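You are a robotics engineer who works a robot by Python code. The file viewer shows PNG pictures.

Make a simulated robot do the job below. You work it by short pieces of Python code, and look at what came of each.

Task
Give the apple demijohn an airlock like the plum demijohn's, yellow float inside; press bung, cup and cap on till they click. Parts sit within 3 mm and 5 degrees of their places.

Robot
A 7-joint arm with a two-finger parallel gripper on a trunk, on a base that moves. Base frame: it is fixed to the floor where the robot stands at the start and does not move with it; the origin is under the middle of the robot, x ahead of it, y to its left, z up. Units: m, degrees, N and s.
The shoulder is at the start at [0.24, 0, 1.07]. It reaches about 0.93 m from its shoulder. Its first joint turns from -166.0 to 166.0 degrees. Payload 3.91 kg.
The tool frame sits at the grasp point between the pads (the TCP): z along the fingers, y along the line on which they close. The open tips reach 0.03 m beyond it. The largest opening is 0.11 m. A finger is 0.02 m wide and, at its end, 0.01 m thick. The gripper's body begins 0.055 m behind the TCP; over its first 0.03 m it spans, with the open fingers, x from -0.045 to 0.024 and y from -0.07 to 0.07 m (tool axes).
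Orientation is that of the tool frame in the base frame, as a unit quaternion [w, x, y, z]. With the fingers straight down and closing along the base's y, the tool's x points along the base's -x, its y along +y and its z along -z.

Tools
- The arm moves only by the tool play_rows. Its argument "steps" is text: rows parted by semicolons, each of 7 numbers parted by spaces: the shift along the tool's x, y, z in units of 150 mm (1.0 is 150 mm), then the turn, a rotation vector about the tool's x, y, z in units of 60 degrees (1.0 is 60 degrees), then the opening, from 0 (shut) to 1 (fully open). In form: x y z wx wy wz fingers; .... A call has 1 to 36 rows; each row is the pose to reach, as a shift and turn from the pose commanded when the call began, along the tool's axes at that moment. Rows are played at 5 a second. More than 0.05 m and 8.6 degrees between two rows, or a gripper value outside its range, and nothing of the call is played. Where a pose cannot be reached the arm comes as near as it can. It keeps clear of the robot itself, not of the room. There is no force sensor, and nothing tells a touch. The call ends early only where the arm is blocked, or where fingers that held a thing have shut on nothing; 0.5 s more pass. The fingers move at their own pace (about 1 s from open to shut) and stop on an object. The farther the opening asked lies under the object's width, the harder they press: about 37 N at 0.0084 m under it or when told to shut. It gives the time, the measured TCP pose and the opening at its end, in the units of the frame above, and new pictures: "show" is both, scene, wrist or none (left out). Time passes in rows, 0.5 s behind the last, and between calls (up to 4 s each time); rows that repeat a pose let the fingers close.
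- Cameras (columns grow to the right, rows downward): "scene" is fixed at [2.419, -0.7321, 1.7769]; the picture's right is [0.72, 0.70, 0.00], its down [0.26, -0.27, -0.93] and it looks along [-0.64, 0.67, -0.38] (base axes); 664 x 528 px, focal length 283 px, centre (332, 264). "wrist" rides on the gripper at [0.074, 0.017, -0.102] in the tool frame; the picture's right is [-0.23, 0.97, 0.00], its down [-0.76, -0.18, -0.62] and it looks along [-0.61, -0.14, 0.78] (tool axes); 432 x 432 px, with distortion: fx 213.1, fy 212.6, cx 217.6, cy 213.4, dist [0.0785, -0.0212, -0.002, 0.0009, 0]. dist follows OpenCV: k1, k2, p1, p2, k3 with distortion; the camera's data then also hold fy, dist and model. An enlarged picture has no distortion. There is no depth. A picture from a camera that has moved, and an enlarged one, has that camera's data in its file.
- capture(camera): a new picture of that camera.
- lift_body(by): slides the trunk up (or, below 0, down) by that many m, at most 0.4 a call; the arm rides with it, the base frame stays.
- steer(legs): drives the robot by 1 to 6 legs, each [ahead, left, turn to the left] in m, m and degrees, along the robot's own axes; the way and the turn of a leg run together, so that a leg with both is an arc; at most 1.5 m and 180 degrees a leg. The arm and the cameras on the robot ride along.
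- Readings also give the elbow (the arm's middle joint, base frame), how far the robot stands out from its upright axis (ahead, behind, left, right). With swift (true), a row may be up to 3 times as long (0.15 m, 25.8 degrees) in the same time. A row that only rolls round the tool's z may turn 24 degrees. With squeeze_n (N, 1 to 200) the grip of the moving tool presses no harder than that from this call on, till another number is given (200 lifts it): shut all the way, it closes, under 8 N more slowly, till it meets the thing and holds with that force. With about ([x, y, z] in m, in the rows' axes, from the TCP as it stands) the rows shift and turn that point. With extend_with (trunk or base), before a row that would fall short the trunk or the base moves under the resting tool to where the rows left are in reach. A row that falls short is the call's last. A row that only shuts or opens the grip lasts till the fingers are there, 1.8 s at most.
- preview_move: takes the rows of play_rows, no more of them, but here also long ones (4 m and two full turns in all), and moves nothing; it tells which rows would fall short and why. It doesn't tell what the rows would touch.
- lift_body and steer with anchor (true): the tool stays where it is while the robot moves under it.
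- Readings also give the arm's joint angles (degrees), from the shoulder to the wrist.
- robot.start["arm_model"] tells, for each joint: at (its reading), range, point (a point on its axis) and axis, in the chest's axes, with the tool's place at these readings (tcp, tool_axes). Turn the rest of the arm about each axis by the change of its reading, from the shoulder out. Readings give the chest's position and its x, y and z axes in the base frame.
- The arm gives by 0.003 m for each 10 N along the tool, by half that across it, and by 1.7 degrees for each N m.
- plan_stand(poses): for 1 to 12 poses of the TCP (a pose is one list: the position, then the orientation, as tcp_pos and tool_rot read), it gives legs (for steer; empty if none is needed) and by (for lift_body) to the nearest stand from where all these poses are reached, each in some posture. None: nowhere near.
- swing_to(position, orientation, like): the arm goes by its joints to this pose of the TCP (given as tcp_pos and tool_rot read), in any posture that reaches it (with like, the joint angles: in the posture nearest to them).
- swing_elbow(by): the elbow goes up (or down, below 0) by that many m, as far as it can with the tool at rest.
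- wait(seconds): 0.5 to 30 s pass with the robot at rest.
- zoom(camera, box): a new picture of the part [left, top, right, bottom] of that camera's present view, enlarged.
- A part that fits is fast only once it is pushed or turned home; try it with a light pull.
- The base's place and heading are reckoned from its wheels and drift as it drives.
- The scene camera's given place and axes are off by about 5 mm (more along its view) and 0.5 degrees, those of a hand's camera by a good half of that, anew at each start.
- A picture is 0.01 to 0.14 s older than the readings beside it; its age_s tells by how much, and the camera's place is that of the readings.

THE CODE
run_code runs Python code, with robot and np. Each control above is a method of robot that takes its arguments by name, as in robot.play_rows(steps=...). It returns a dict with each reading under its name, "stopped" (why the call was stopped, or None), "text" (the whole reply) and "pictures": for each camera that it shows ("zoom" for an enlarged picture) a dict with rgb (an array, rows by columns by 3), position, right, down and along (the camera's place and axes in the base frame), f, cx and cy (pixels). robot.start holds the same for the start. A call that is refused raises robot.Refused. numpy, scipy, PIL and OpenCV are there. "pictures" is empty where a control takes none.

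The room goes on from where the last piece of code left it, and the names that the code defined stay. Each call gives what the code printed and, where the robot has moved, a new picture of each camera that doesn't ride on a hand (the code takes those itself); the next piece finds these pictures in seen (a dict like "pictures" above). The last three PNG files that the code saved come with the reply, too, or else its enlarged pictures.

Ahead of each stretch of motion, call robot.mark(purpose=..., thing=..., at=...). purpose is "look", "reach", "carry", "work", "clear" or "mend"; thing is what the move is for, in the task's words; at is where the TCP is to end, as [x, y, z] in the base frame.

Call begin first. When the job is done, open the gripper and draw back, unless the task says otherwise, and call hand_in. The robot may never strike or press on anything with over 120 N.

Request:
begin()

```text
The code runs in /workdir/runs/start0.
time: 0.0
tcp_pos: [0.4726, 0.1198, 1.1034]
tool_rot: [0.0, 0.0, 1.0, 0.0]
width: 0.1102
joint angles: [52.9, 115.2, -52.7, 132.6, -46.4, 96.6, -89.1]
elbow: [0.4515, -0.2351, 1.2427]
trunk travel left (down, up): [-0.585, 0.097]
robot x, y, heading: [-0.0001, -0.0019, -0.1]
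stands out: [0.539, 0.34, 0.34, 0.34]
chest position: [0.14, -0.0006, 1.0692]
chest axes: [[1.0, 0.0, 0.0], [0.0, 1.0, 0.0], [0.0, 0.0, 1.0]]
at 0 s; pictures: scene
```

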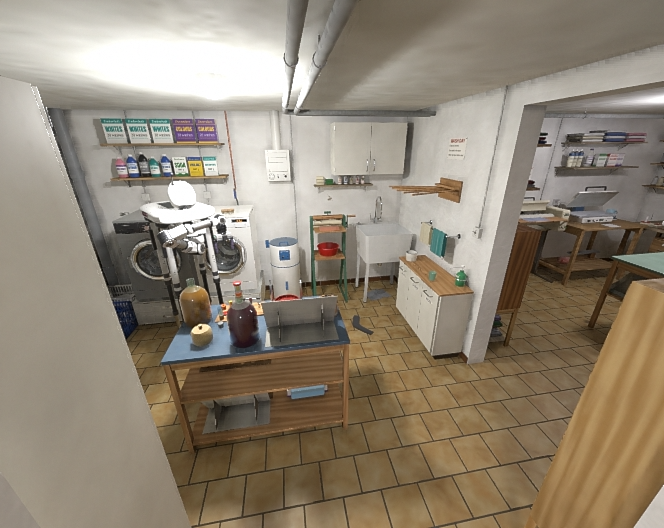

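```python
from PIL import Image
import cv2
def save(p,name,scale=1):
    im=Image.fromarray(np.asarray(p['rgb'] if isinstance(p,dict) else p).astype(np.uint8))
    if scale!=1: im=im.resize((int(im.width*scale),int(im.height*scale)),Image.LANCZOS)
    im.save(name)
print({k:v for k,v in robot.start.items() if k not in('pictures',)})
z1=robot.zoom(camera='scene',box=[160,250,300,360])
print(z1['text'])
save(z1['pictures']['zoom'],'z1.png')
w=robot.capture(camera='wrist')
print(w['text']); print({k:v for k,v in w['pictures']['wrist'].items() if k!='rgb'})
save(w['pictures']['wrist'],'w.png',2)
```

```text
{'stopped': None, 'text': 'time: 0.0\ntcp_pos: [0.4726, 0.1198, 1.1034]\ntool_rot: [0.0, 0.0, 1.0, 0.0]\nwidth: 0.1102\njoint angles: [52.9, 115.2, -52.7, 132.6, -46.4, 96.6, -89.1]\nelbow: [0.4515, -0.2351, 1.2427]\ntrunk travel left (down, up): [-0.585, 0.097]\nrobot x, y, heading: [-0.0001, -0.0019, -0.1]\nstands out: [0.539, 0.34, 0.34, 0.34]\nchest position: [0.14, -0.0006, 1.0692]\nchest axes: [[1.0, 0.0, 0.0], [0.0, 1.0, 0.0], [0.0, 0.0, 1.0]]', 'time': 0.0, 'tcp_pos': [0.4726, 0.1198, 1.1034], 'tool_rot': [0.0, 0.0, 1.0, 0.0], 'width': 0.1102, 'joint angles': [52.9, 115.2, -52.7, 132.6, -46.4, 96.6, -89.1], 'elbow': [0.4515, -0.2351, 1.2427], 'trunk travel left (down, up)': [-0.585, 0.097], 'robot x, y, heading': [-0.0001, -0.0019, -0.1], 'stands out': [0.539, 0.34, 0.34, 0.34], 'chest position': [0.14, -0.0006, 1.0692], 'chest axes': [[1.0, 0.0, 0.0], [0.0, 1.0, 0.0], [0.0, 0.0, 1.0]], 'arm_model': {'at': [52.93, 115.21, -52.68, 132.59, -46.43, 96.64, -89.05], 'range': [[-164.0, 164.0], [-66.0, 124.0], [-147.0, 147.0], [2.0, 147.0], [-164.0, 164.0], [-115.0, 115.0], [-172.0, 172.0]], 'point': [[0.1, 0.0, 0.1], [0.1, 0.0, 0.0], [0.1589, -0.078, 0.046], [0.3132, -0.2357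, 0.1727], [0.3369, -0.1237, 0.2102], [0.3329, 0.1194, 0.2385], [0.3329, 0.1194, 0.1685]], 'axis': [[0.0, 0.0, -1.0], [-0.7979, -0.6028, 0.0], [0.5454, -0.7219, 0.4259], [-0.6879, -0.0951, 0.7196], [-0.0164, 0.9932, 0.1156], [-0.9999, -0.0165, -0.0001], [0.0001, 0.0, -1.0]], 'slides': [False, False, False, False, False, False, False], 'tcp': [0.3329, 0.1194, 0.0335], 'tool_axes': [[-1.0, 0.0, -0.0001], [0.0, 1.0, 0.0], [0.0001, 0.0, -1.0]]}}
4.74 times; it has an f, cx and cy of its own
taken
{'position': array([0.4002, 0.1354, 1.2049]), 'right': array([ 2.277e-01,  9.737e-01, -7.000e-04]), 'down': array([ 0.7598, -0.1772,  0.6255]), 'along': array([ 0.6089, -0.143 , -0.7803]), 'f': 213.1, 'cx': 217.6, 'cy': 213.4, 'fy': 212.6, 'dist': array([ 0.0785, -0.0212, -0.002 ,  0.0009,  0.    ]), 'model': 'radial', 'age_s': 0.034}
at 0 s; pictures: z1.png, w.png
```

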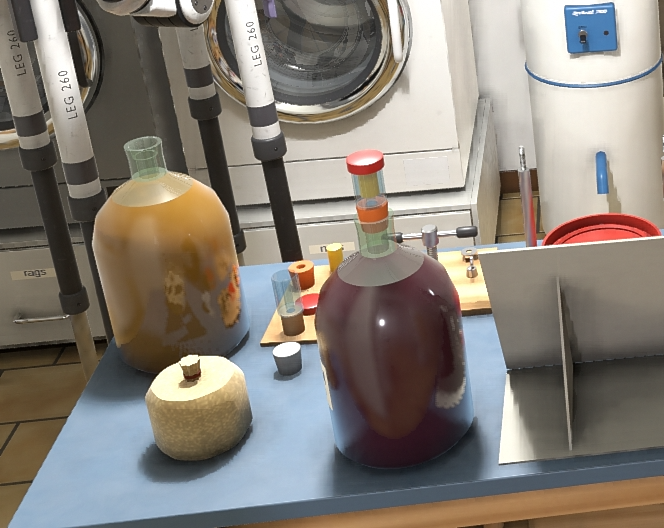

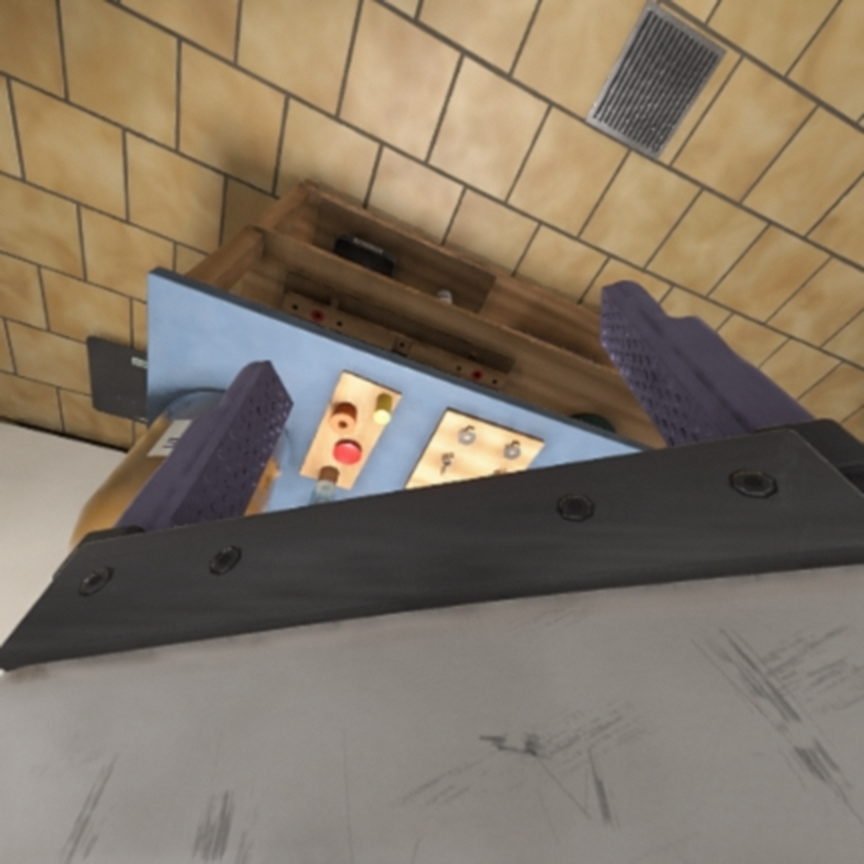

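```python
def zoom(cam,box,name):
    r=robot.zoom(camera=cam,box=box); p=r['pictures']['zoom']; save(p,name); return p
def meta(p): return {k:(np.round(v,4) if isinstance(v,np.ndarray) else v) for k,v in p.items() if k!='rgb'}
zs_parts=zoom('scene',[205,293,249,328],'a.png'); print(meta(zs_parts), zs_parts['rgb'].shape)
zs_model=zoom('scene',[217,275,261,310],'b.png'); print(meta(zs_model))
zw_parts=zoom('wrist',[140,180,212,252],'c.png'); print(meta(zw_parts), zw_parts['rgb'].shape)
save(zw_parts,'c.png',2)
```

```text
{'position': array([ 2.419 , -0.7321,  1.7769]), 'right': array([0.7186, 0.6954, 0.    ]), 'down': array([ 0.263 , -0.2718, -0.9257]), 'along': array([-0.6438,  0.6652, -0.3782]), 'f': 4268.8, 'cx': 1916.0, 'cy': -437.5, 'age_s': 0.065} (528, 664, 3)
{'position': array([ 2.419 , -0.7321,  1.7769]), 'right': array([0.7186, 0.6954, 0.    ]), 'down': array([ 0.263 , -0.2718, -0.9257]), 'along': array([-0.6438,  0.6652, -0.3782]), 'f': 4268.8, 'cx': 1735.0, 'cy': -165.9, 'age_s': 0.065}
{'position': array([0.4002, 0.1354, 1.2049]), 'right': array([ 2.277e-01,  9.737e-01, -7.000e-04]), 'down': array([ 0.7598, -0.1772,  0.6255]), 'along': array([ 0.6089, -0.143 , -0.7803]), 'f': 1277.2, 'cx': 463.1, 'cy': 200.2, 'age_s': 0.034} (432, 432, 3)
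at 0 s; pictures: a.png, b.png, c.png
```

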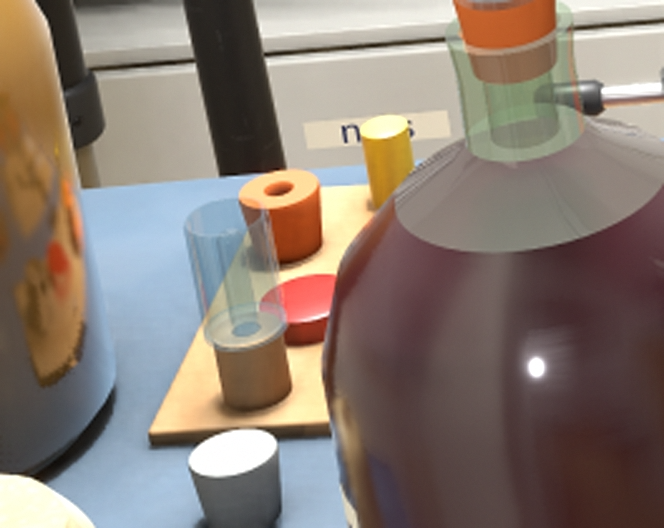

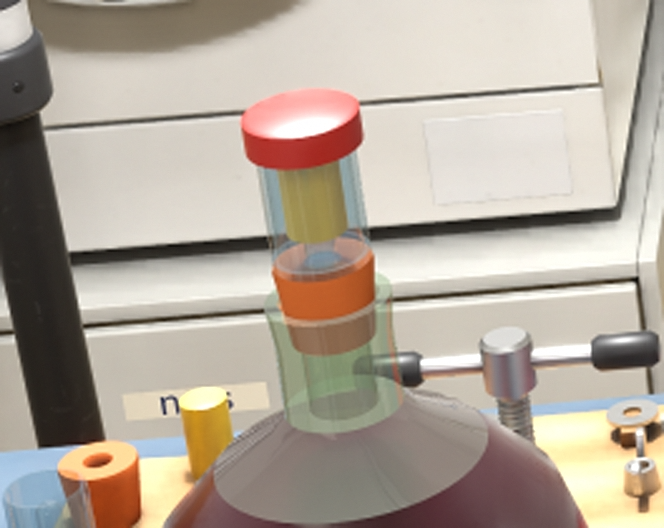

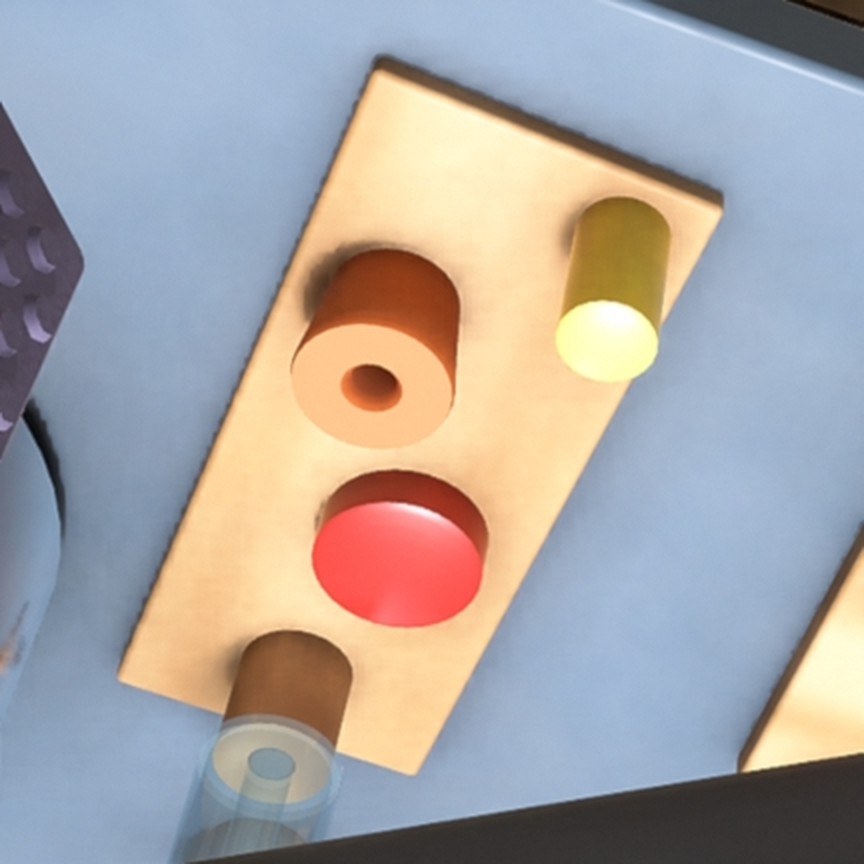

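```python
def ray(p,u,v):
    if 'dist' in p and p['dist'] is not None:
        K=np.array([[p['f'],0,p['cx']],[0,p.get('fy',p['f']),p['cy']],[0,0,1.]])
        x,y=cv2.undistortPoints(np.array([[[u,v]]],float),K,np.array(p['dist'],float))[0,0]
    else:
        x=(u-p['cx'])/p['f']; y=(v-p['cy'])/p.get('fy',p['f'])
    d=np.array(p['along'])+x*np.array(p['right'])+y*np.array(p['down'])
    return np.array(p['position'],float), d/np.linalg.norm(d)
def proj(p,X):
    X=np.atleast_2d(X)-np.array(p['position'])
    c=np.stack([X@p['right'],X@p['down'],X@p['along']],1)
    x=c[:,0]/c[:,2]; y=c[:,1]/c[:,2]
    if 'dist' in p and p['dist'] is not None:
        k1,k2,p1,p2,k3=p['dist']; r2=x*x+y*y; rad=1+k1*r2+k2*r2**2+k3*r2**3
        x,y=x*rad+2*p1*x*y+p2*(r2+2*x*x), y*rad+p1*(r2+2*y*y)+2*p2*x*y
    return np.stack([p['cx']+p['f']*x,p['cy']+p.get('fy',p['f'])*y],1)
def tri(obs):
    A=np.zeros((3,3));b=np.zeros(3);rs=[]
    for p,u,v in obs:
        o,d=ray(p,u,v); M=np.eye(3)-np.outer(d,d); A+=M;b+=M@o; rs.append((o,d))
    X=np.linalg.solve(A,b)
    return np.round(X,4),[round(float(np.linalg.norm(np.cross(X-o,d))),4) for o,d in rs]
def onz(p,u,v,z):
    o,d=ray(p,u,v); return o+d*(z-o[2])/d[2]
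print('bung top',tri([(zs_parts,279,188),(zw_parts,372/2,386/2)]))
print('float top',tri([(zs_parts,385,126),(zw_parts,607/2,340/2)]))
print('holder top',tri([(zs_parts,246,329),(zw_parts,271/2,765/2)]))
print('board corner',tri([(zs_parts,150,434),(zw_parts,119/2,679/2)]))
zs_neck=zoom('scene',[169,268,213,303],'a.png')
zs_all=zoom('scene',[150,270,360,460],'b.png')
zs_rob=zoom('scene',[120,170,280,320],'c.png')
```

```text
bung top (array([ 0.7046, -0.0456,  0.7806]), [0.0109, 0.0109])
float top (array([0.7001, 0.009 , 0.7874]), [0.0113, 0.0113])
holder top (array([ 0.8074, -0.1108,  0.7814]), [0.0104, 0.0104])
board corner (array([ 0.8011, -0.1559,  0.7478]), [0.0105, 0.0105])
at 0 s; pictures: a.png, b.png, c.png
```

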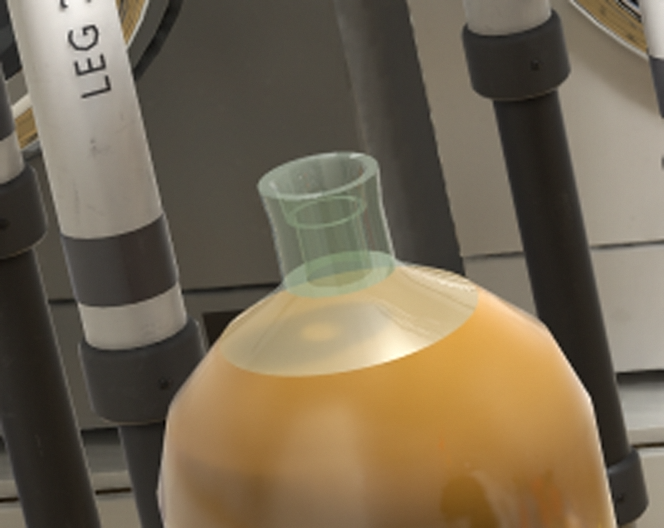

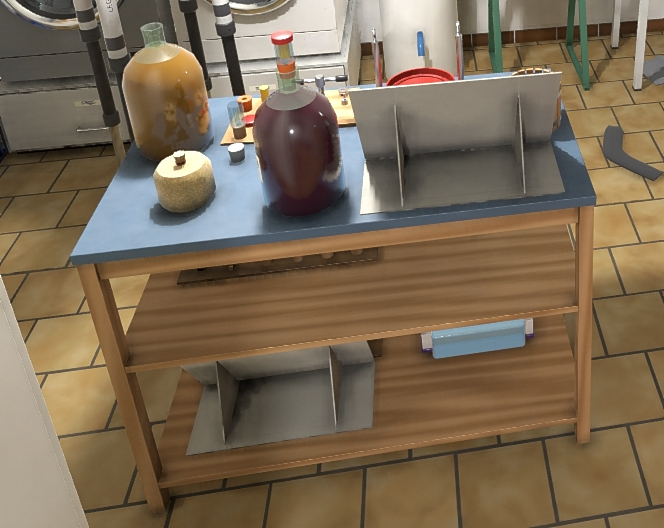

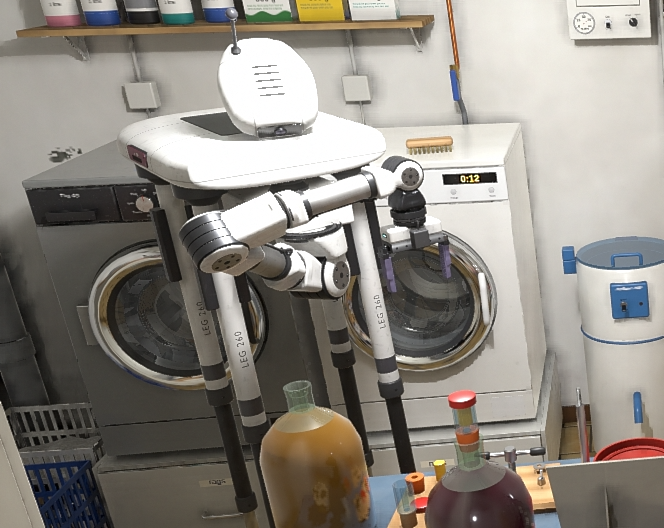

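```python
from scipy.spatial.transform import Rotation as Rot
def Rq(q): return Rot.from_quat([q[1],q[2],q[3],q[0]]).as_matrix()
def qR(R):
    q=Rot.from_matrix(R).as_quat(); return [q[3],q[0],q[1],q[2]]
S0=robot.start['pictures']['scene']; print(meta(S0))
print(proj(S0,np.array(robot.start['tcp_pos'])))
zs_grip0=zoom('scene',[198,212,242,247],'a.png')
zw_L0=zoom('wrist',[80,170,170,260],'b.png'); save(zw_L0,'b.png',2)
zw_R0=zoom('wrist',[285,135,375,225],'c.png'); save(zw_R0,'c.png',2)
print(meta(zw_L0),meta(zw_R0))
W0=w['pictures']['wrist']
```

```text
{'position': array([ 2.419 , -0.7321,  1.7769]), 'right': array([0.7186, 0.6954, 0.    ]), 'down': array([ 0.263 , -0.2718, -0.9257]), 'along': array([-0.6438,  0.6652, -0.3782]), 'f': 283.0, 'cx': 332.0, 'cy': 264.0, 'age_s': 0.065}
[[222.00935903 247.63101496]]
{'position': array([0.4002, 0.1354, 1.2049]), 'right': array([ 2.277e-01,  9.737e-01, -7.000e-04]), 'down': array([ 0.7598, -0.1772,  0.6255]), 'along': array([ 0.6089, -0.143 , -0.7803]), 'f': 1027.4, 'cx': 653.1, 'cy': 207.9, 'age_s': 0.034} {'position': array([0.4002, 0.1354, 1.2049]), 'right': array([ 2.277e-01,  9.737e-01, -7.000e-04]), 'down': array([ 0.7598, -0.1772,  0.6255]), 'along': array([ 0.6089, -0.143 , -0.7803]), 'f': 1039.1, 'cx': -315.6, 'cy': 375.4, 'age_s': 0.034}
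at 0 s; pictures: a.png, b.png, c.png
```

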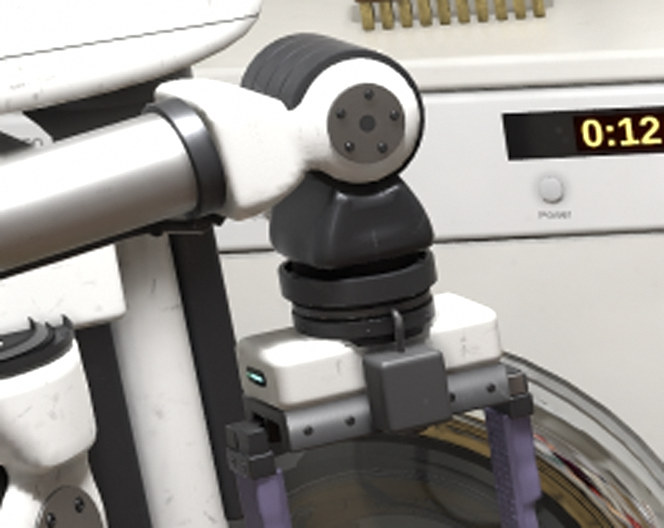

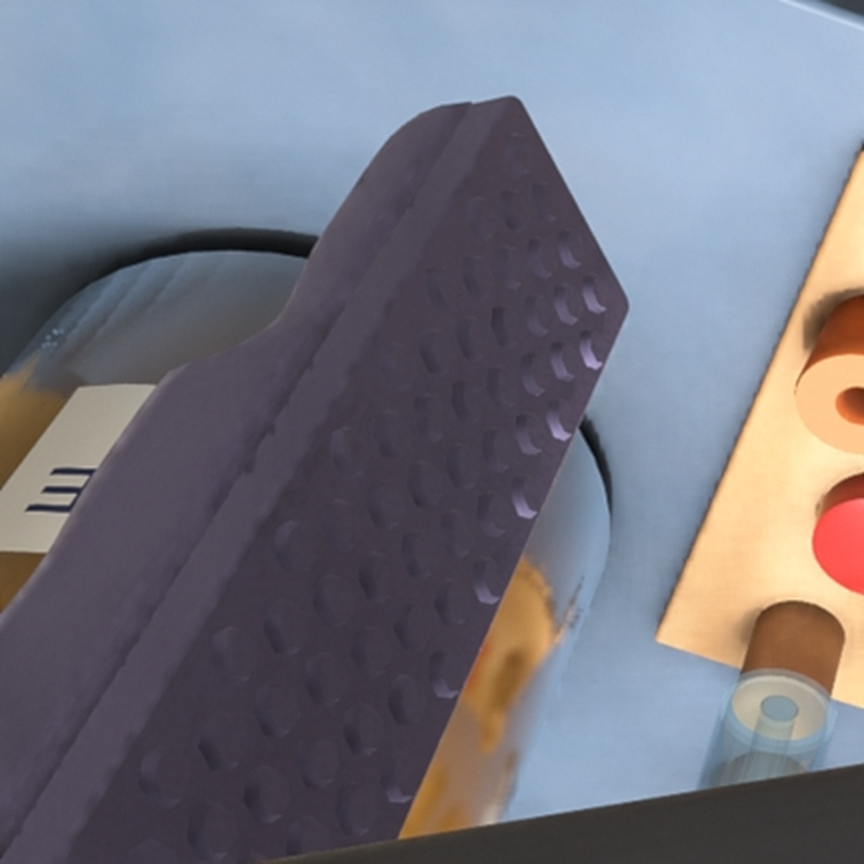

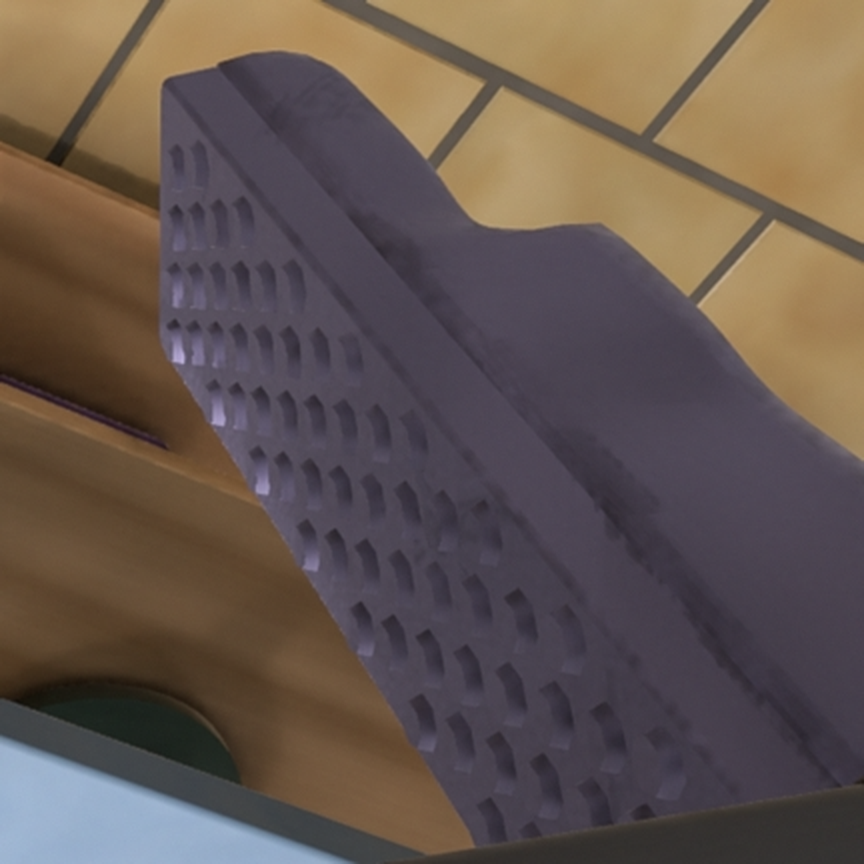

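```python
st=robot.start
P0=np.array(st['tcp_pos']);R0=Rq(st['tool_rot'])
print(R0)
print('cam in tool',R0.T@(W0['position']-P0), R0.T@W0['right'],R0.T@W0['down'],R0.T@W0['along'])
def tool_plane_y(p,u,v,y,P=P0,R=R0):
    o,d=ray(p,u,v); o=R.T@(o-P); d=R.T@d
    return o+d*(y-o[1])/d[1]
for p,u,v,y in [(zw_L0,517,96,-.055),(zw_L0,630,305,-.055),(zw_R0,162,80,.055),(zw_R0,161,345,.055)]:
    print(np.round(tool_plane_y(p,(u+.5)/2-.5,(v+.5)/2-.5,y),4))
zs_grip0=zoom('scene',[200,228,244,263],'a.png')
pts=[P0+R0@np.array([x,y,0.03]) for x in(-.01,.01) for y in(-.055,.055)]
uv=proj(zs_grip0,np.array(pts)); print(uv)
im=zs_grip0['rgb'].copy()
im=cv2.resize(im,None,fx=2,fy=2,interpolation=cv2.INTER_CUBIC)
for u,v in uv: cv2.circle(im,(int(2*u),int(2*v)),3,(255,0,0),-1)
save(im,'a.png')
```

```text
[[-1.  0.  0.]
 [ 0.  1.  0.]
 [ 0.  0. -1.]]
cam in tool [ 0.0724  0.0156 -0.1015] [-2.277e-01  9.737e-01  7.000e-04] [-0.7598 -0.1772 -0.6255] [-0.6089 -0.143   0.7803]
[ 0.0143 -0.055   0.025 ]
[-0.0042 -0.055   0.0251]
[0.0103 0.055  0.034 ]
[-0.0097  0.055   0.034 ]
[[241.65536013 387.12603676]
 [456.48168404 332.2033902 ]
 [222.77048657 377.18020429]
 [436.94657643 322.93159821]]
at 0 s; pictures: a.png
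```

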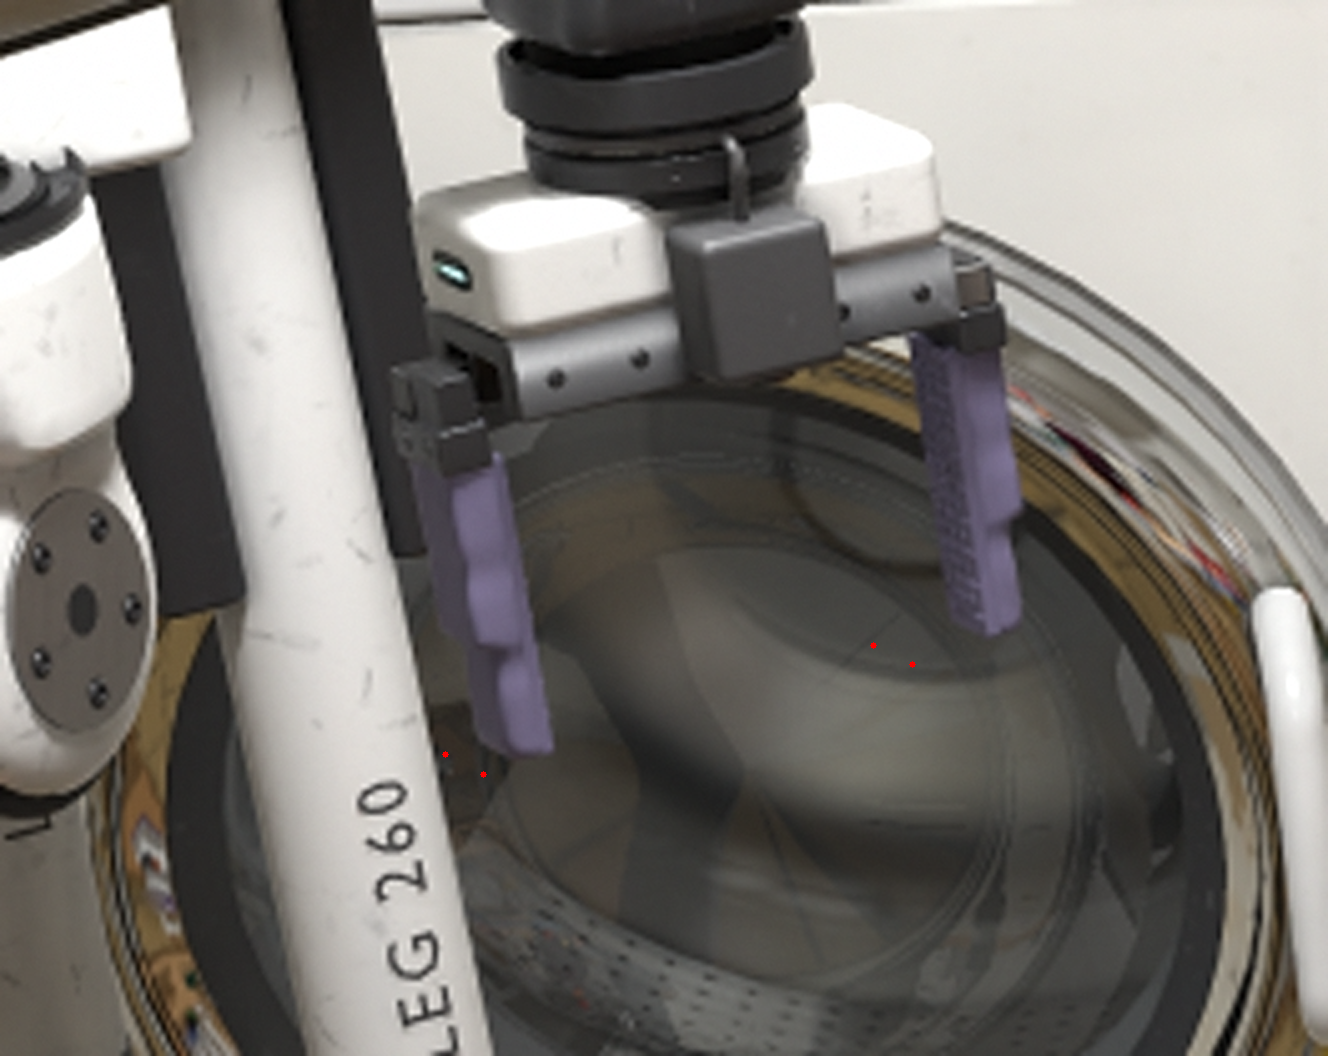

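```python
from scipy.optimize import least_squares
def camR(p):
    M=np.stack([p['right'],p['down'],p['along']],1); U,_,Vt=np.linalg.svd(M); return U@Vt
def corr(p,c):
    # c: dpos (camera axes), drot (camera axes)
    q=dict(p); Rc=camR(p); q['position']=np.array(p['position'])+Rc@c[:3]
    Rn=Rc@Rot.from_rotvec(c[3:6]).as_matrix(); q['right'],q['down'],q['along']=Rn.T
    return q
h=lambda u,v:((u+.5)/2-.5,(v+.5)/2-.5)
fing_w=[(zw_L0,h(517,96),(1,-1)),(zw_L0,h(630,305),(-1,-1)),(zw_R0,h(162,80),(1,1)),(zw_R0,h(161,345),(-1,1))]
fing_s=[(zs_grip0,h(553,750),(-1,-1)),(zs_grip0,h(988,636),(-1,1)),(zs_grip0,h(952,619),(1,1))]
common=[[(zs_parts,279,188),(zw_parts,*h(372,386))],[(zs_parts,385,126),(zw_parts,*h(607,340))],[(zs_parts,246,329),(zw_parts,*h(271,765))],[(zs_parts,150,434),(zw_parts,*h(119,679))]]
def res(x):
    cs,cw=x[:6],x[6:12]; hw,zt=x[12:14]; L=x[14:].reshape(-1,3); r=[]
    r+=list(cs[:3]/[.005,.005,.01])+list(cs[3:]/np.radians(.5))+list(cw[:3]/.003)+list(cw[3:]/np.radians(.3))+[(hw-.01)/.001,(zt-.03)/.001]
    for p,uv,(sx,sy) in fing_w: r+=list((proj(corr(p,cw),P0+R0@np.array([sx*hw,sy*.055,zt]))[0]-uv)/1.5)
    for p,uv,(sx,sy) in fing_s: r+=list((proj(corr(p,cs),P0+R0@np.array([sx*hw,sy*.055,zt]))[0]-uv)/1.5)
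    for X,(a,b) in zip(L,common):
        r+=list((proj(corr(a[0],cs),X)[0]-a[1:])/1.5)+list((proj(corr(b[0],cw),X)[0]-b[1:])/1.5)
    return np.array(r)
x0=np.r_[np.zeros(12),.01,.03,np.ravel([tri(c)[0] for c in common])]
s=least_squares(res,x0,x_scale=.001); x=s.x
CS,CW=x[:6],x[6:12]
print('scene',CS[:3]*1e3,np.degrees(CS[3:]));print('wrist',CW[:3]*1e3,np.degrees(CW[3:]),x[12:14]);print(x[14:].reshape(-1,3)); print(np.round(s.fun,1))
Z1=z1['pictures']['zoom']
zt=x[14:].reshape(-1,3)[3,2]-0.006
print('table z~',zt)
for nm,pts in dict(apple=[(124,364),(150,373),(232,353),(247,334),(249,322)],plum=[(335,445),(360,463),(400,467),(440,456),(470,428)]).items():
    Q=np.array([onz(corr(Z1,CS),u,v,zt) for u,v in pts]); print(nm,np.round(Q,3))
Q=np.array([onz(corr(zw_L0,CW),*h(u,v),zt) for u,v in [(80,285),(150,255),(220,248),(300,257),(585,435),(608,500),(606,540)]]);print(np.round(Q,3))
for z in (1.0,1.02,1.04,1.06,1.08): print(z,onz(corr(zs_neck,CS),318,176,z),onz(corr(zs_model,CS),328,296,z))
print('table edge',[np.round(onz(corr(W0,CW),*h(u,v),zt),3) for u,v in [(150,273),(640,452),(147,420)]])
```

```text
scene [-0.99072245  0.09416969  9.44564001] [-0.25310915 -0.51201034  0.22518684]
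wrist [1.96933953 1.09879248 3.04598519] [-0.06804123  0.15589125  0.05382369] [0.00953071 0.02977293]
[[ 0.7048394  -0.05341823  0.77887217]
 [ 0.69951877  0.00132544  0.78598017]
 [ 0.80790521 -0.11825266  0.78002591]
 [ 0.80205956 -0.16352271  0.74637942]]
[-0.2  0.   0.9 -0.5 -1.   0.5  0.7  0.4  1.  -0.2  0.5  0.2 -0.5 -0.2
 -0.1 -0.2  0.1  0.2  0.1  0.3 -0.2 -0.3  1.6 -0.5 -0.5  0.3 -1.   0.1
  0.  -0.  -0.  -0.  -0.4  0.1  0.3  0.   0.2 -0.  -0.2 -0.  -0.  -0.
  0.   0. ]
table z~ 0.740379422272163
apple [[ 0.708 -0.307  0.74 ]
 [ 0.754 -0.291  0.74 ]
 [ 0.787 -0.197  0.74 ]
 [ 0.757 -0.163  0.74 ]
 [ 0.73  -0.148  0.74 ]]
plum [[ 1.067 -0.194  0.74 ]
 [ 1.12  -0.189  0.74 ]
 [ 1.161 -0.16   0.74 ]
 [ 1.177 -0.116  0.74 ]
 [ 1.156 -0.063  0.74 ]]
[[ 0.644 -0.264  0.74 ]
 [ 0.639 -0.24   0.74 ]
 [ 0.642 -0.22   0.74 ]
 [ 0.649 -0.2    0.74 ]
 [ 0.725 -0.153  0.74 ]
 [ 0.749 -0.157  0.74 ]
 [ 0.764 -0.165  0.74 ]]
1.0 [ 0.62696743 -0.20277396  1.        ] [ 1.03332155 -0.08699374  1.        ]
1.02 [ 0.67314361 -0.21632104  1.02      ] [ 1.06898731 -0.10353548  1.02      ]
1.04 [ 0.71931979 -0.22986811  1.04      ] [ 1.10465307 -0.12007723  1.04      ]
1.06 [ 0.76549597 -0.24341518  1.06      ] [ 1.14031884 -0.13661898  1.06      ]
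1.08 [ 0.81167216 -0.25696226  1.08      ] [ 1.1759846  -0.15316073  1.08      ]
table edge [array([ 0.495, -0.192,  0.74 ]), array([0.878, 0.329, 0.74 ]), array([ 0.666, -0.319,  0.74 ])]
at 0 s; pictures: none, as the robot has not moved
```

```python
from scipy.spatial.transform import Slerp
from scipy.interpolate import CubicSpline, PchipInterpolator
RD=np.diag([-1.,1,-1])
def Ryaw(a): return Rot.from_euler('z',a,degrees=True).as_matrix()@RD
CMD=dict(p=P0.copy(),R=R0.copy(),g=1.0)
LOG=[]
def rows_txt(poses):
    out=[]
    for p,R,g in poses:
        d=CMD['R'].T@(np.array(p)-CMD['p'])/0.15
        w_=np.degrees(Rot.from_matrix(CMD['R'].T@R).as_rotvec())/60
        out.append(' '.join('%.5f'%v for v in [*d,*w_,g]))
    return '; '.join(out)
def play(poses,**kw):
    r=robot.play_rows(steps=rows_txt(poses),**kw)
    p,R,g=poses[-1]
    if r['stopped']: print('STOPPED',r['stopped']); print(r['text'])
    CMD.update(p=np.array(p,float),R=R.copy(),g=g)
    LOG.append((dict(CMD),{k:v for k,v in r.items() if k!='pictures'}))
    e=np.array(r['tcp_pos'])-CMD['p']; er=np.degrees(Rot.from_matrix(Rq(r['tool_rot'])@R.T).as_rotvec())
    print('t',r['time'],'tcp',r['tcp_pos'],'err mm',np.round(e*1e3,1),'rot err',np.round(er,2),'w',r['width'],'elbow',r['elbow'],'j',r['joint angles'],'chest',r['chest position'])
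    return r
RW=Ryaw(-135)
seq=[((0.69,-0.04,0.95),RW,.5),((0.705,-0.053,0.794),RW,.5),((0.705,-0.053,1.1),RW,.5),((0.72,-0.23,1.11),RW,.5),((0.72,-0.23,1.06),RW,.5),((0.72,-0.23,1.12),RW,.5),((0.81,-0.118,1.1),RW,.5),((0.81,-0.118,0.84),RW,.5),((0.81,-0.118,1.15),RW,.5),((0.72,-0.23,1.2),RW,.5),((0.72,-0.23,1.12),RW,.5)]
pv=robot.preview_move(steps=rows_txt(seq)); print(pv)
pv=robot.preview_move(steps=rows_txt(seq[:8])); print(pv)
```

```text
{'stopped': None, 'text': 'every row is in reach', 'every row is in reach': '', 'pictures': {}}
{'stopped': None, 'text': 'every row is in reach', 'every row is in reach': '', 'pictures': {}}
at 0 s; pictures: scene
```

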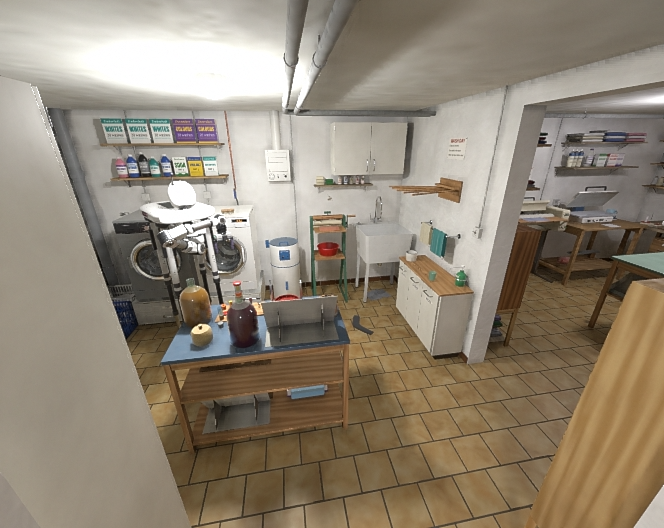

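```python
def zavg(cam,box,n=4):
    ps=[robot.zoom(camera=cam,box=box)['pictures']['zoom'] for _ in range(n)]
    p=dict(ps[0]); p['rgb']=np.mean([q['rgb'].astype(float) for q in ps],0)
    return p
def show(p,name,crop=None,scale=2,grid=None,curves=(),pts=(),gain=None):
    im=np.asarray(p['rgb']).astype(np.float32)
    x0,y0,x1,y1=crop or (0,0,im.shape[1],im.shape[0])
    im=im[y0:y1,x0:x1]
    if gain: 
        m=im.mean((0,1)); im=(im-m)*gain+m
    im=np.clip(cv2.resize(im,None,fx=scale,fy=scale,interpolation=cv2.INTER_CUBIC),0,255).astype(np.uint8).copy()
    T=lambda uv:(np.asarray(uv,float)-[x0,y0]+.5)*scale-.5
    if grid:
        for x in range((x0//grid+1)*grid,x1,grid):
            u=int(round(T([x,0])[0])); cv2.line(im,(u,0),(u,8),(255,0,0),1); cv2.putText(im,str(x),(u-12,20),0,.4,(255,0,0),1)
        for y in range((y0//grid+1)*grid,y1,grid):
            v=int(round(T([0,y])[1])); cv2.line(im,(0,v),(8,v),(255,0,0),1); cv2.putText(im,str(y),(10,v+4),0,.4,(255,0,0),1)
    cols=[(255,0,255),(0,255,0),(0,0,255),(0,255,255),(255,255,0),(255,0,0)]
    for i,c in enumerate(curves):
        for u,v in T(c): cv2.circle(im,(int(round(u*16)),int(round(v*16))),14,cols[i%6],-1,cv2.LINE_AA,4)
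    for u,v in (T(pts) if len(pts) else []): cv2.drawMarker(im,(int(round(u)),int(round(v))),(255,0,0),cv2.MARKER_CROSS,9,1)
    if name: Image.fromarray(im).save(name)
    return im
sm=zavg('scene',[224,279,252,305]); sn=zavg('scene',[177,270,205,296]); sc=zavg('scene',[210,298,238,324])
print(meta(sm),sm['rgb'].shape)
show(sm,'a.png',grid=50); show(sn,'b.png',grid=50); show(sc,'c.png',grid=50)
wp0=zavg('wrist',[140,180,212,252])
```

```text
{'position': array([ 2.419 , -0.7321,  1.7769]), 'right': array([0.7186, 0.6954, 0.    ]), 'down': array([ 0.263 , -0.2718, -0.9257]), 'along': array([-0.6438,  0.6652, -0.3782]), 'f': 4527.5, 'cx': 1836.0, 'cy': -184.0, 'age_s': 0.065} (528, 664, 3)
at 0 s; pictures: a.png, b.png, c.png
```

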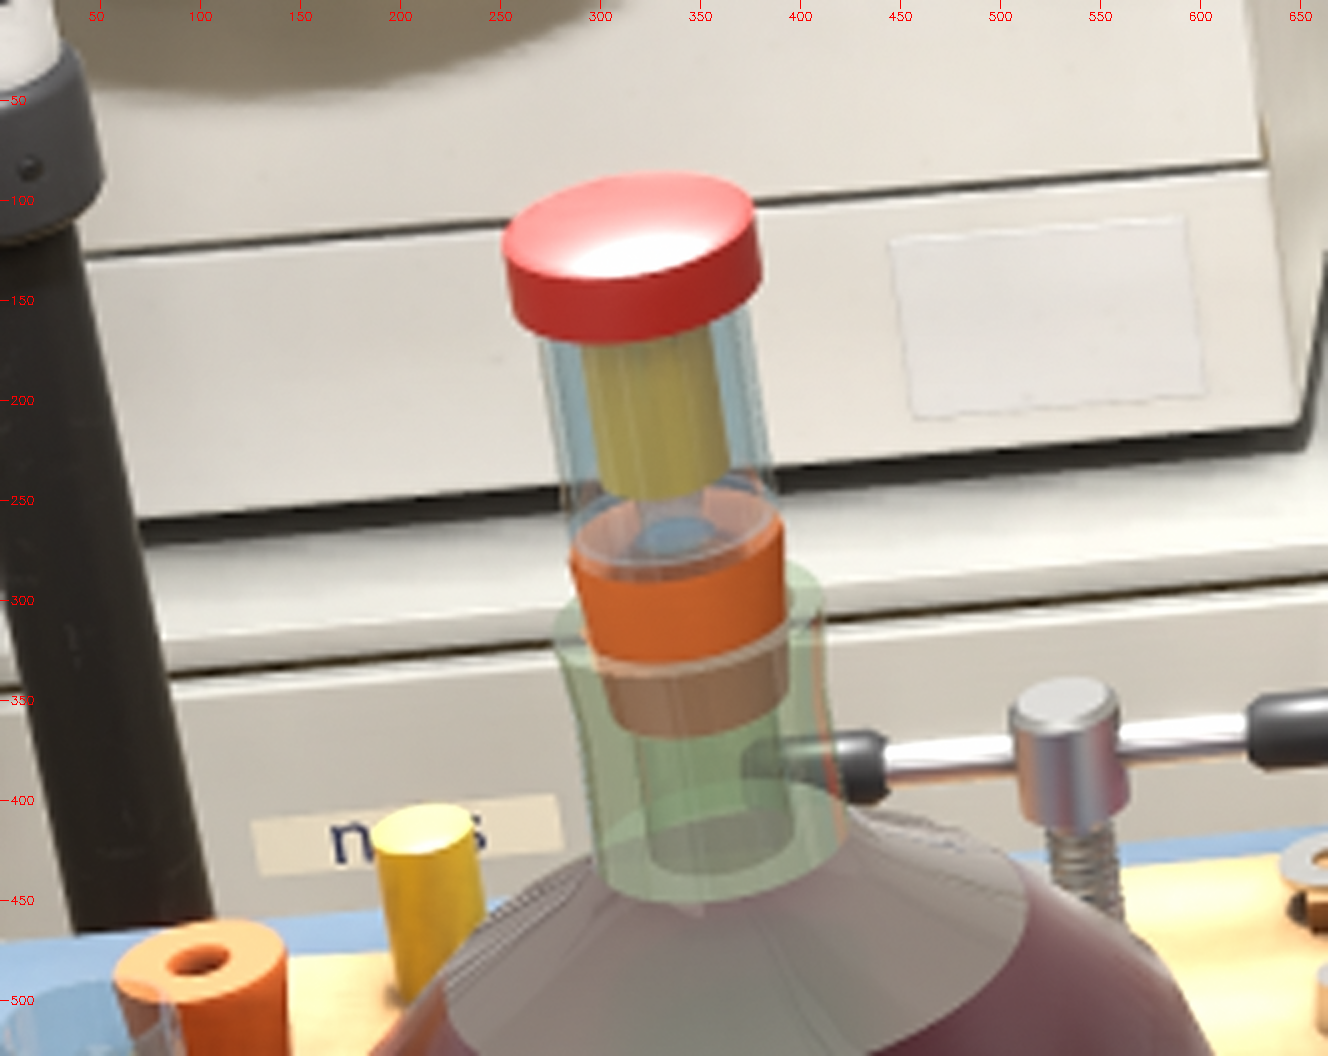

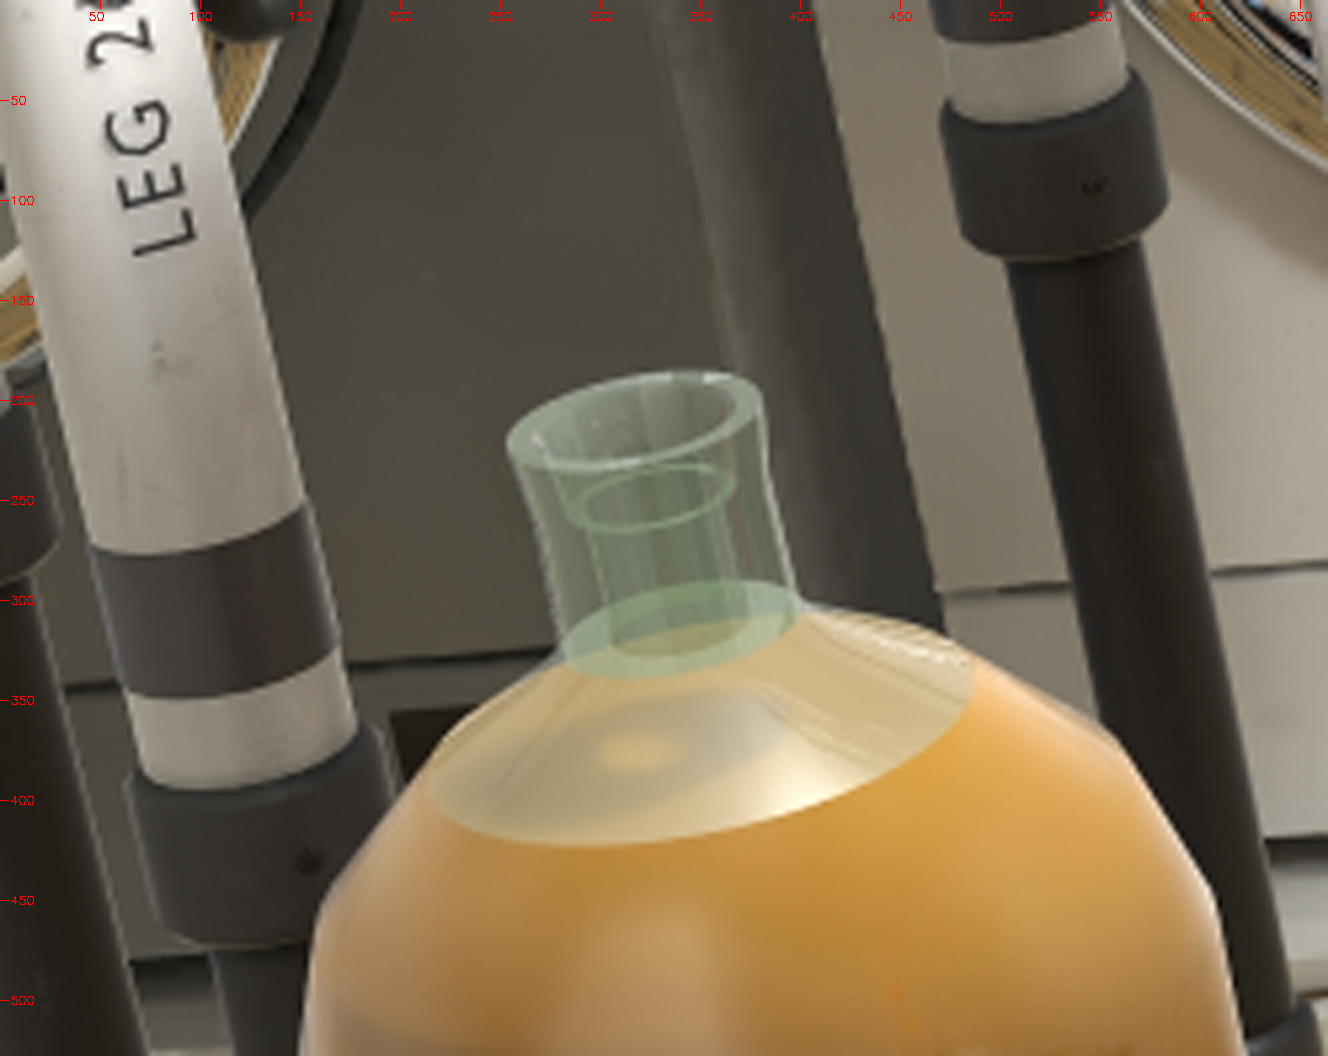

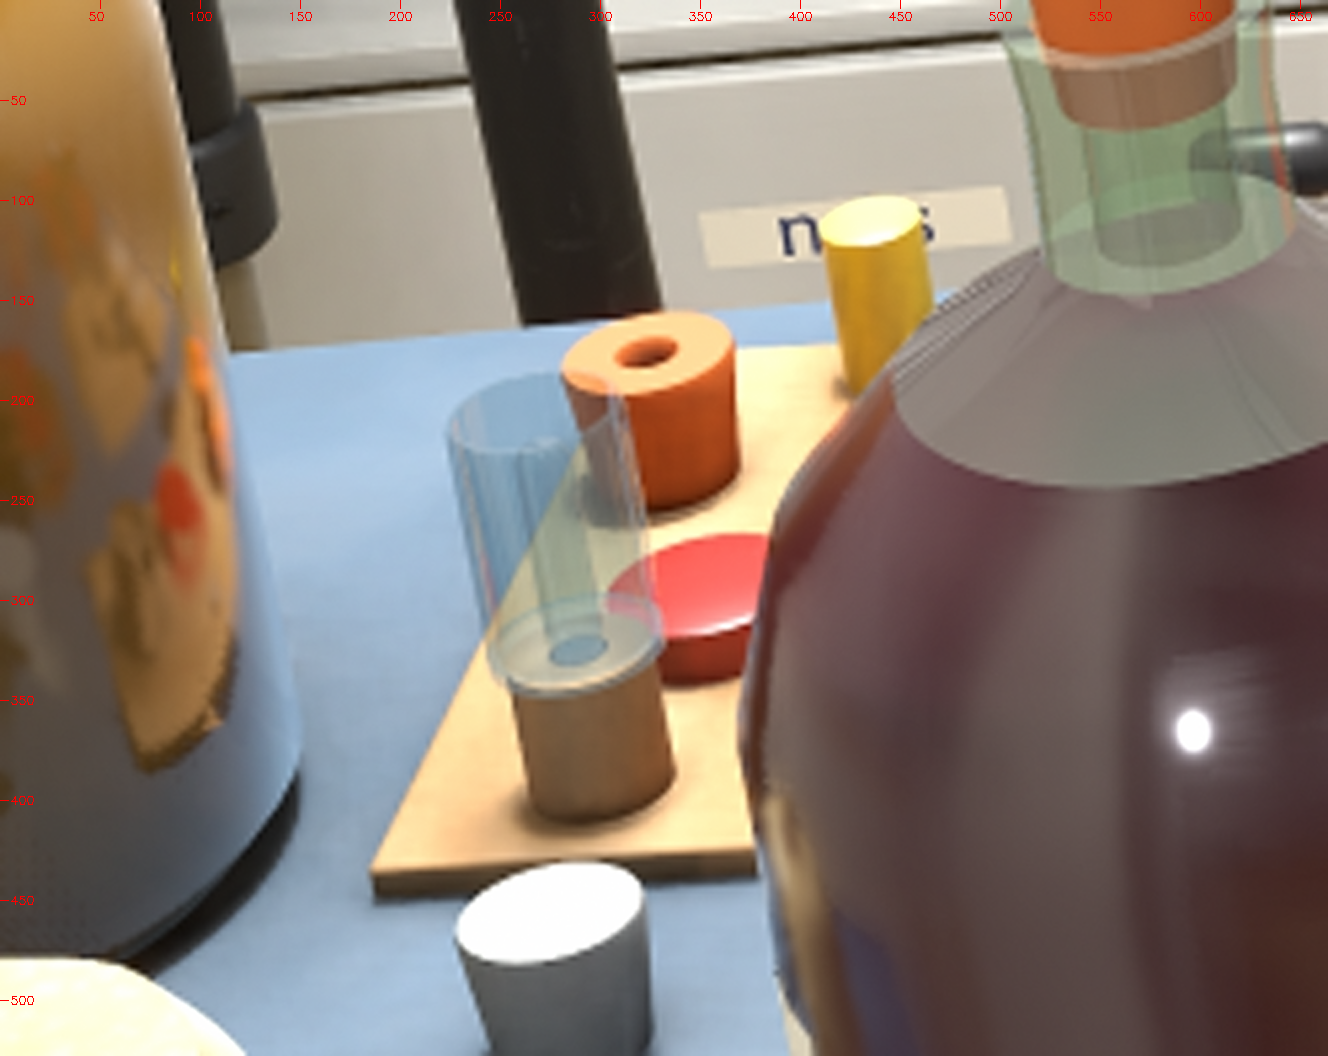

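```python
def circ(c,r,n=90,R=None,a0=0,a1=360):
    a=np.radians(np.linspace(a0,a1,n,endpoint=False)); X=np.stack([r*np.cos(a),r*np.sin(a),0*a],1)
    if R is not None: X=X@R.T
    return X+np.array(c)
def rays(p,uv):
    uv=np.atleast_2d(np.array(uv,float))
    d=np.array(p['along'])+((uv[:,0]-p['cx'])/p['f'])[:,None]*np.array(p['right'])+((uv[:,1]-p['cy'])/p.get('fy',p['f']))[:,None]*np.array(p['down'])
    return np.array(p['position'],float),d
def cres(p,uv,c,r,R=None):
    # signed pixel distance of points uv to the projected circle
    o,d=rays(p,uv); o=o-np.array(c); ru=np.array(p['right'])/p['f']; dv=np.array(p['down'])/p['f']
    if R is not None: o=o@R; d=d@R; ru=ru@R; dv=dv@R
    def F(d):
        X=o+d*(-o[2]/d[:,2])[:,None]; return np.hypot(X[:,0],X[:,1])-r
    f0=F(d); g=np.hypot(F(d+.01*ru)-f0,F(d+.01*dv)-f0)/.01
    return f0/g
def H(l,s=2,o=(0,0)): return (np.array(l,float)+.5)/s-.5+o
M=dict(captop=[(502,243),(530,206),(600,178),(665,171),(730,182),(753,208),(700,259),(640,276),(570,279),(520,265)],
capbot=[(515,315),(545,338),(600,345),(660,340),(720,317),(760,283)],
floatbot=[(603,487),(640,500),(680,497),(720,478)],
bungtop=[(571,550),(600,574),(650,582),(710,573),(765,549),(783,518)],
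bungbot=[(620,722),(650,735),(690,738),(740,727),(783,697)],
neck=[(554,637),(575,664),(630,677),(700,672),(760,654),(822,603),(805,572),(570,606)])
def fit_stack(p,M,xy,z0,fixx=True):
    ks=list(M)
    def f(x):
        return np.concatenate([cres(p,M[k],[xy[0],x[0],x[1+2*i]],x[2+2*i]) for i,k in enumerate(ks)])
    x0=[xy[1]]
    for k in ks:
        o,d=rays(p,M[k].mean(0)); d=d[0]; x0+=[o[2]+d[2]*(xy[0]+.004-o[0])/d[0],.018]
    s=least_squares(f,x0,x_scale=.001); print('y',round(s.x[0],4),'rms',np.sqrt(np.mean(s.fun**2)).round(2))
    for i,k in enumerate(ks): print('  ',k,'z %.4f r %.4f'%tuple(s.x[1+2*i:3+2*i]))
    return s.x
Mm={k:H(v) for k,v in M.items()}
fit_stack(corr(sm,CS),Mm,(1.095,-.116),1.05)
N=dict(outer=[(507,443),(530,410),(600,380),(680,368),(740,375),(762,398),(735,432),(660,462),(590,473),(530,464)],
inner=[(531,438),(560,410),(640,383),(700,383),(737,402),(700,434),(630,457),(560,458)],
seat=[(567,510),(600,480),(680,463),(733,480),(700,512),(620,532)])
Nn={k:H(v) for k,v in N.items()}
fit_stack(corr(sn,CS),Nn,(.72,-.23),1.04)
fit_stack(corr(sc,CS),dict(rim=H([(446,430),(470,396),(540,372),(600,379),(620,402)]),bot=H([(490,668),(520,693),(570,697),(630,678),(665,643)]),holderbot=H([(528,802),(560,821),(610,819),(660,796),(675,772)])),(.808,-.118),.8)
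fit_stack(corr(sc,CS),dict(top=H([(562,368),(590,332),(660,311),(720,320),(736,342),(700,378),(630,394),(580,388)]),bot=H([(660,510),(700,498),(735,475)]),hole=H([(614,358),(645,337),(678,347),(650,367)])),(.705,-.053),.8)
```

```text
y -0.1156 rms 0.54
   captop z 1.1079 r 0.0202
   capbot z 1.0956 r 0.0199
   floatbot z 1.0617 r 0.0105
   bungtop z 1.0497 r 0.0172
   bungbot z 1.0181 r 0.0139
   neck z 1.0340 r 0.0217
y -0.2301 rms 0.67
   outer z 1.0408 r 0.0221
   inner z 1.0407 r 0.0174
   seat z 1.0247 r 0.0144
y -0.1186 rms 0.53
   rim z 0.8353 r 0.0162
   bot z 0.7797 r 0.0166
   holderbot z 0.7487 r 0.0141
y -0.0536 rms 0.6
   top z 0.7787 r 0.0175
   bot z 0.7486 r 0.0142
   hole z 0.7790 r 0.0065
at 0 s; pictures: none, as the robot has not moved
```

```python
def ease(n,a=0.3):
    t=np.arange(1,n+1)/n; v=1/(1-a)
    return np.where(t<a,v*t*t/(2*a),np.where(t>1-a,1-v*(1-t)**2/(2*a),v*(t-a/2)))
def polypath(pts,rad=0.04):
    pts=[np.array(p,float) for p in pts]; out=[pts[0]]
    for i in range(1,len(pts)-1):
        a,b,c=pts[i-1:i+2]; la,lc=np.linalg.norm(a-b),np.linalg.norm(c-b)
        rr=rad[i-1] if np.ndim(rad) else rad
        ra=min(rr,la*(.5 if i>1 else 1)); rc=min(rr,lc*(.5 if i<len(pts)-2 else 1))
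        A=b+(a-b)/la*ra; C=b+(c-b)/lc*rc
        for t in np.linspace(0,1,20): out.append((1-t)**2*A+2*t*(1-t)*b+t*t*C)
    out.append(pts[-1]); out=np.array(out)
    s=np.r_[0,np.cumsum(np.linalg.norm(np.diff(out,axis=0),axis=1))]
    return out,s
def path(wps,R=None,g=None,step=0.03,rad=0.04,nmin=2,gspan=(0,1),rspan=(0,1),start=None):
    st=start or (CMD['p'],CMD['R'],CMD['g'])
    R=st[1] if R is None else R; g=st[2] if g is None else g
    out,s=polypath([st[0]]+list(wps),rad)
    rv=Rot.from_matrix(R@st[1].T).as_rotvec(); ang=np.degrees(np.linalg.norm(rv))
    n=max(nmin,int(np.ceil(max(s[-1]/step,ang/8.4/(rspan[1]-rspan[0]))/0.75)))
    poses=[]
    for u in ease(n,.25):
        p=np.array([np.interp(u*s[-1],s,out[:,k]) for k in range(3)])
        ug=np.clip((u-gspan[0])/(gspan[1]-gspan[0]),0,1); ur=np.clip((u-rspan[0])/(rspan[1]-rspan[0]),0,1)
        poses.append((p,Rot.from_rotvec(rv*ur).as_matrix()@st[1],st[2]+(g-st[2])*ug))
    return poses
# keep sharp tiles of the start view for calibration
V={}
V[0]=dict(r=robot.start,cmd=dict(CMD),full=W0,tiles=[zavg('wrist',b,2) for b in ([70,120,190,240],[160,140,280,260])],parts=wp0)
robot.mark(purpose='reach',thing='bung',at=[0.705,-0.053,0.796])
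ps=path([(0.68,-0.035,1.0),(0.705,-0.053,0.91)],R=RW,g=0.5,rad=0.08,gspan=(.3,.9)); print(len(ps))
r=play(ps,show='wrist')
V[1]=dict(r=r,cmd=dict(CMD),full=r['pictures']['wrist'])
show(V[1]['full'],'a.png',grid=50)
W=V[1]['full'];P=np.array(r['tcp_pos']);R=Rq(r['tool_rot'])
print('cam in tool',R.T@(W['position']-P), R.T@W['right'],R.T@W['down'],R.T@W['along'])
```

```text
22
t 4.7 tcp [0.7052, -0.0526, 0.9089] err mm [ 0.2  0.4 -1.1] rot err [0.02 0.26 0.03] w 0.0552 elbow [0.4322, -0.2904, 1.1624] j [61.7, 104.7, -93.8, 109.9, -77.2, 81.8, 1.6] chest [0.1398, 0.0006, 1.0708]
cam in tool [ 0.07316048  0.01927899 -0.10198041] [-2.26610874e-01  9.74000767e-01 -7.26925345e-04] [-0.76110691 -0.17749548 -0.62387759] [-0.60773584 -0.14078265  0.78146326]
at 5 s; pictures: scene, a.png
```

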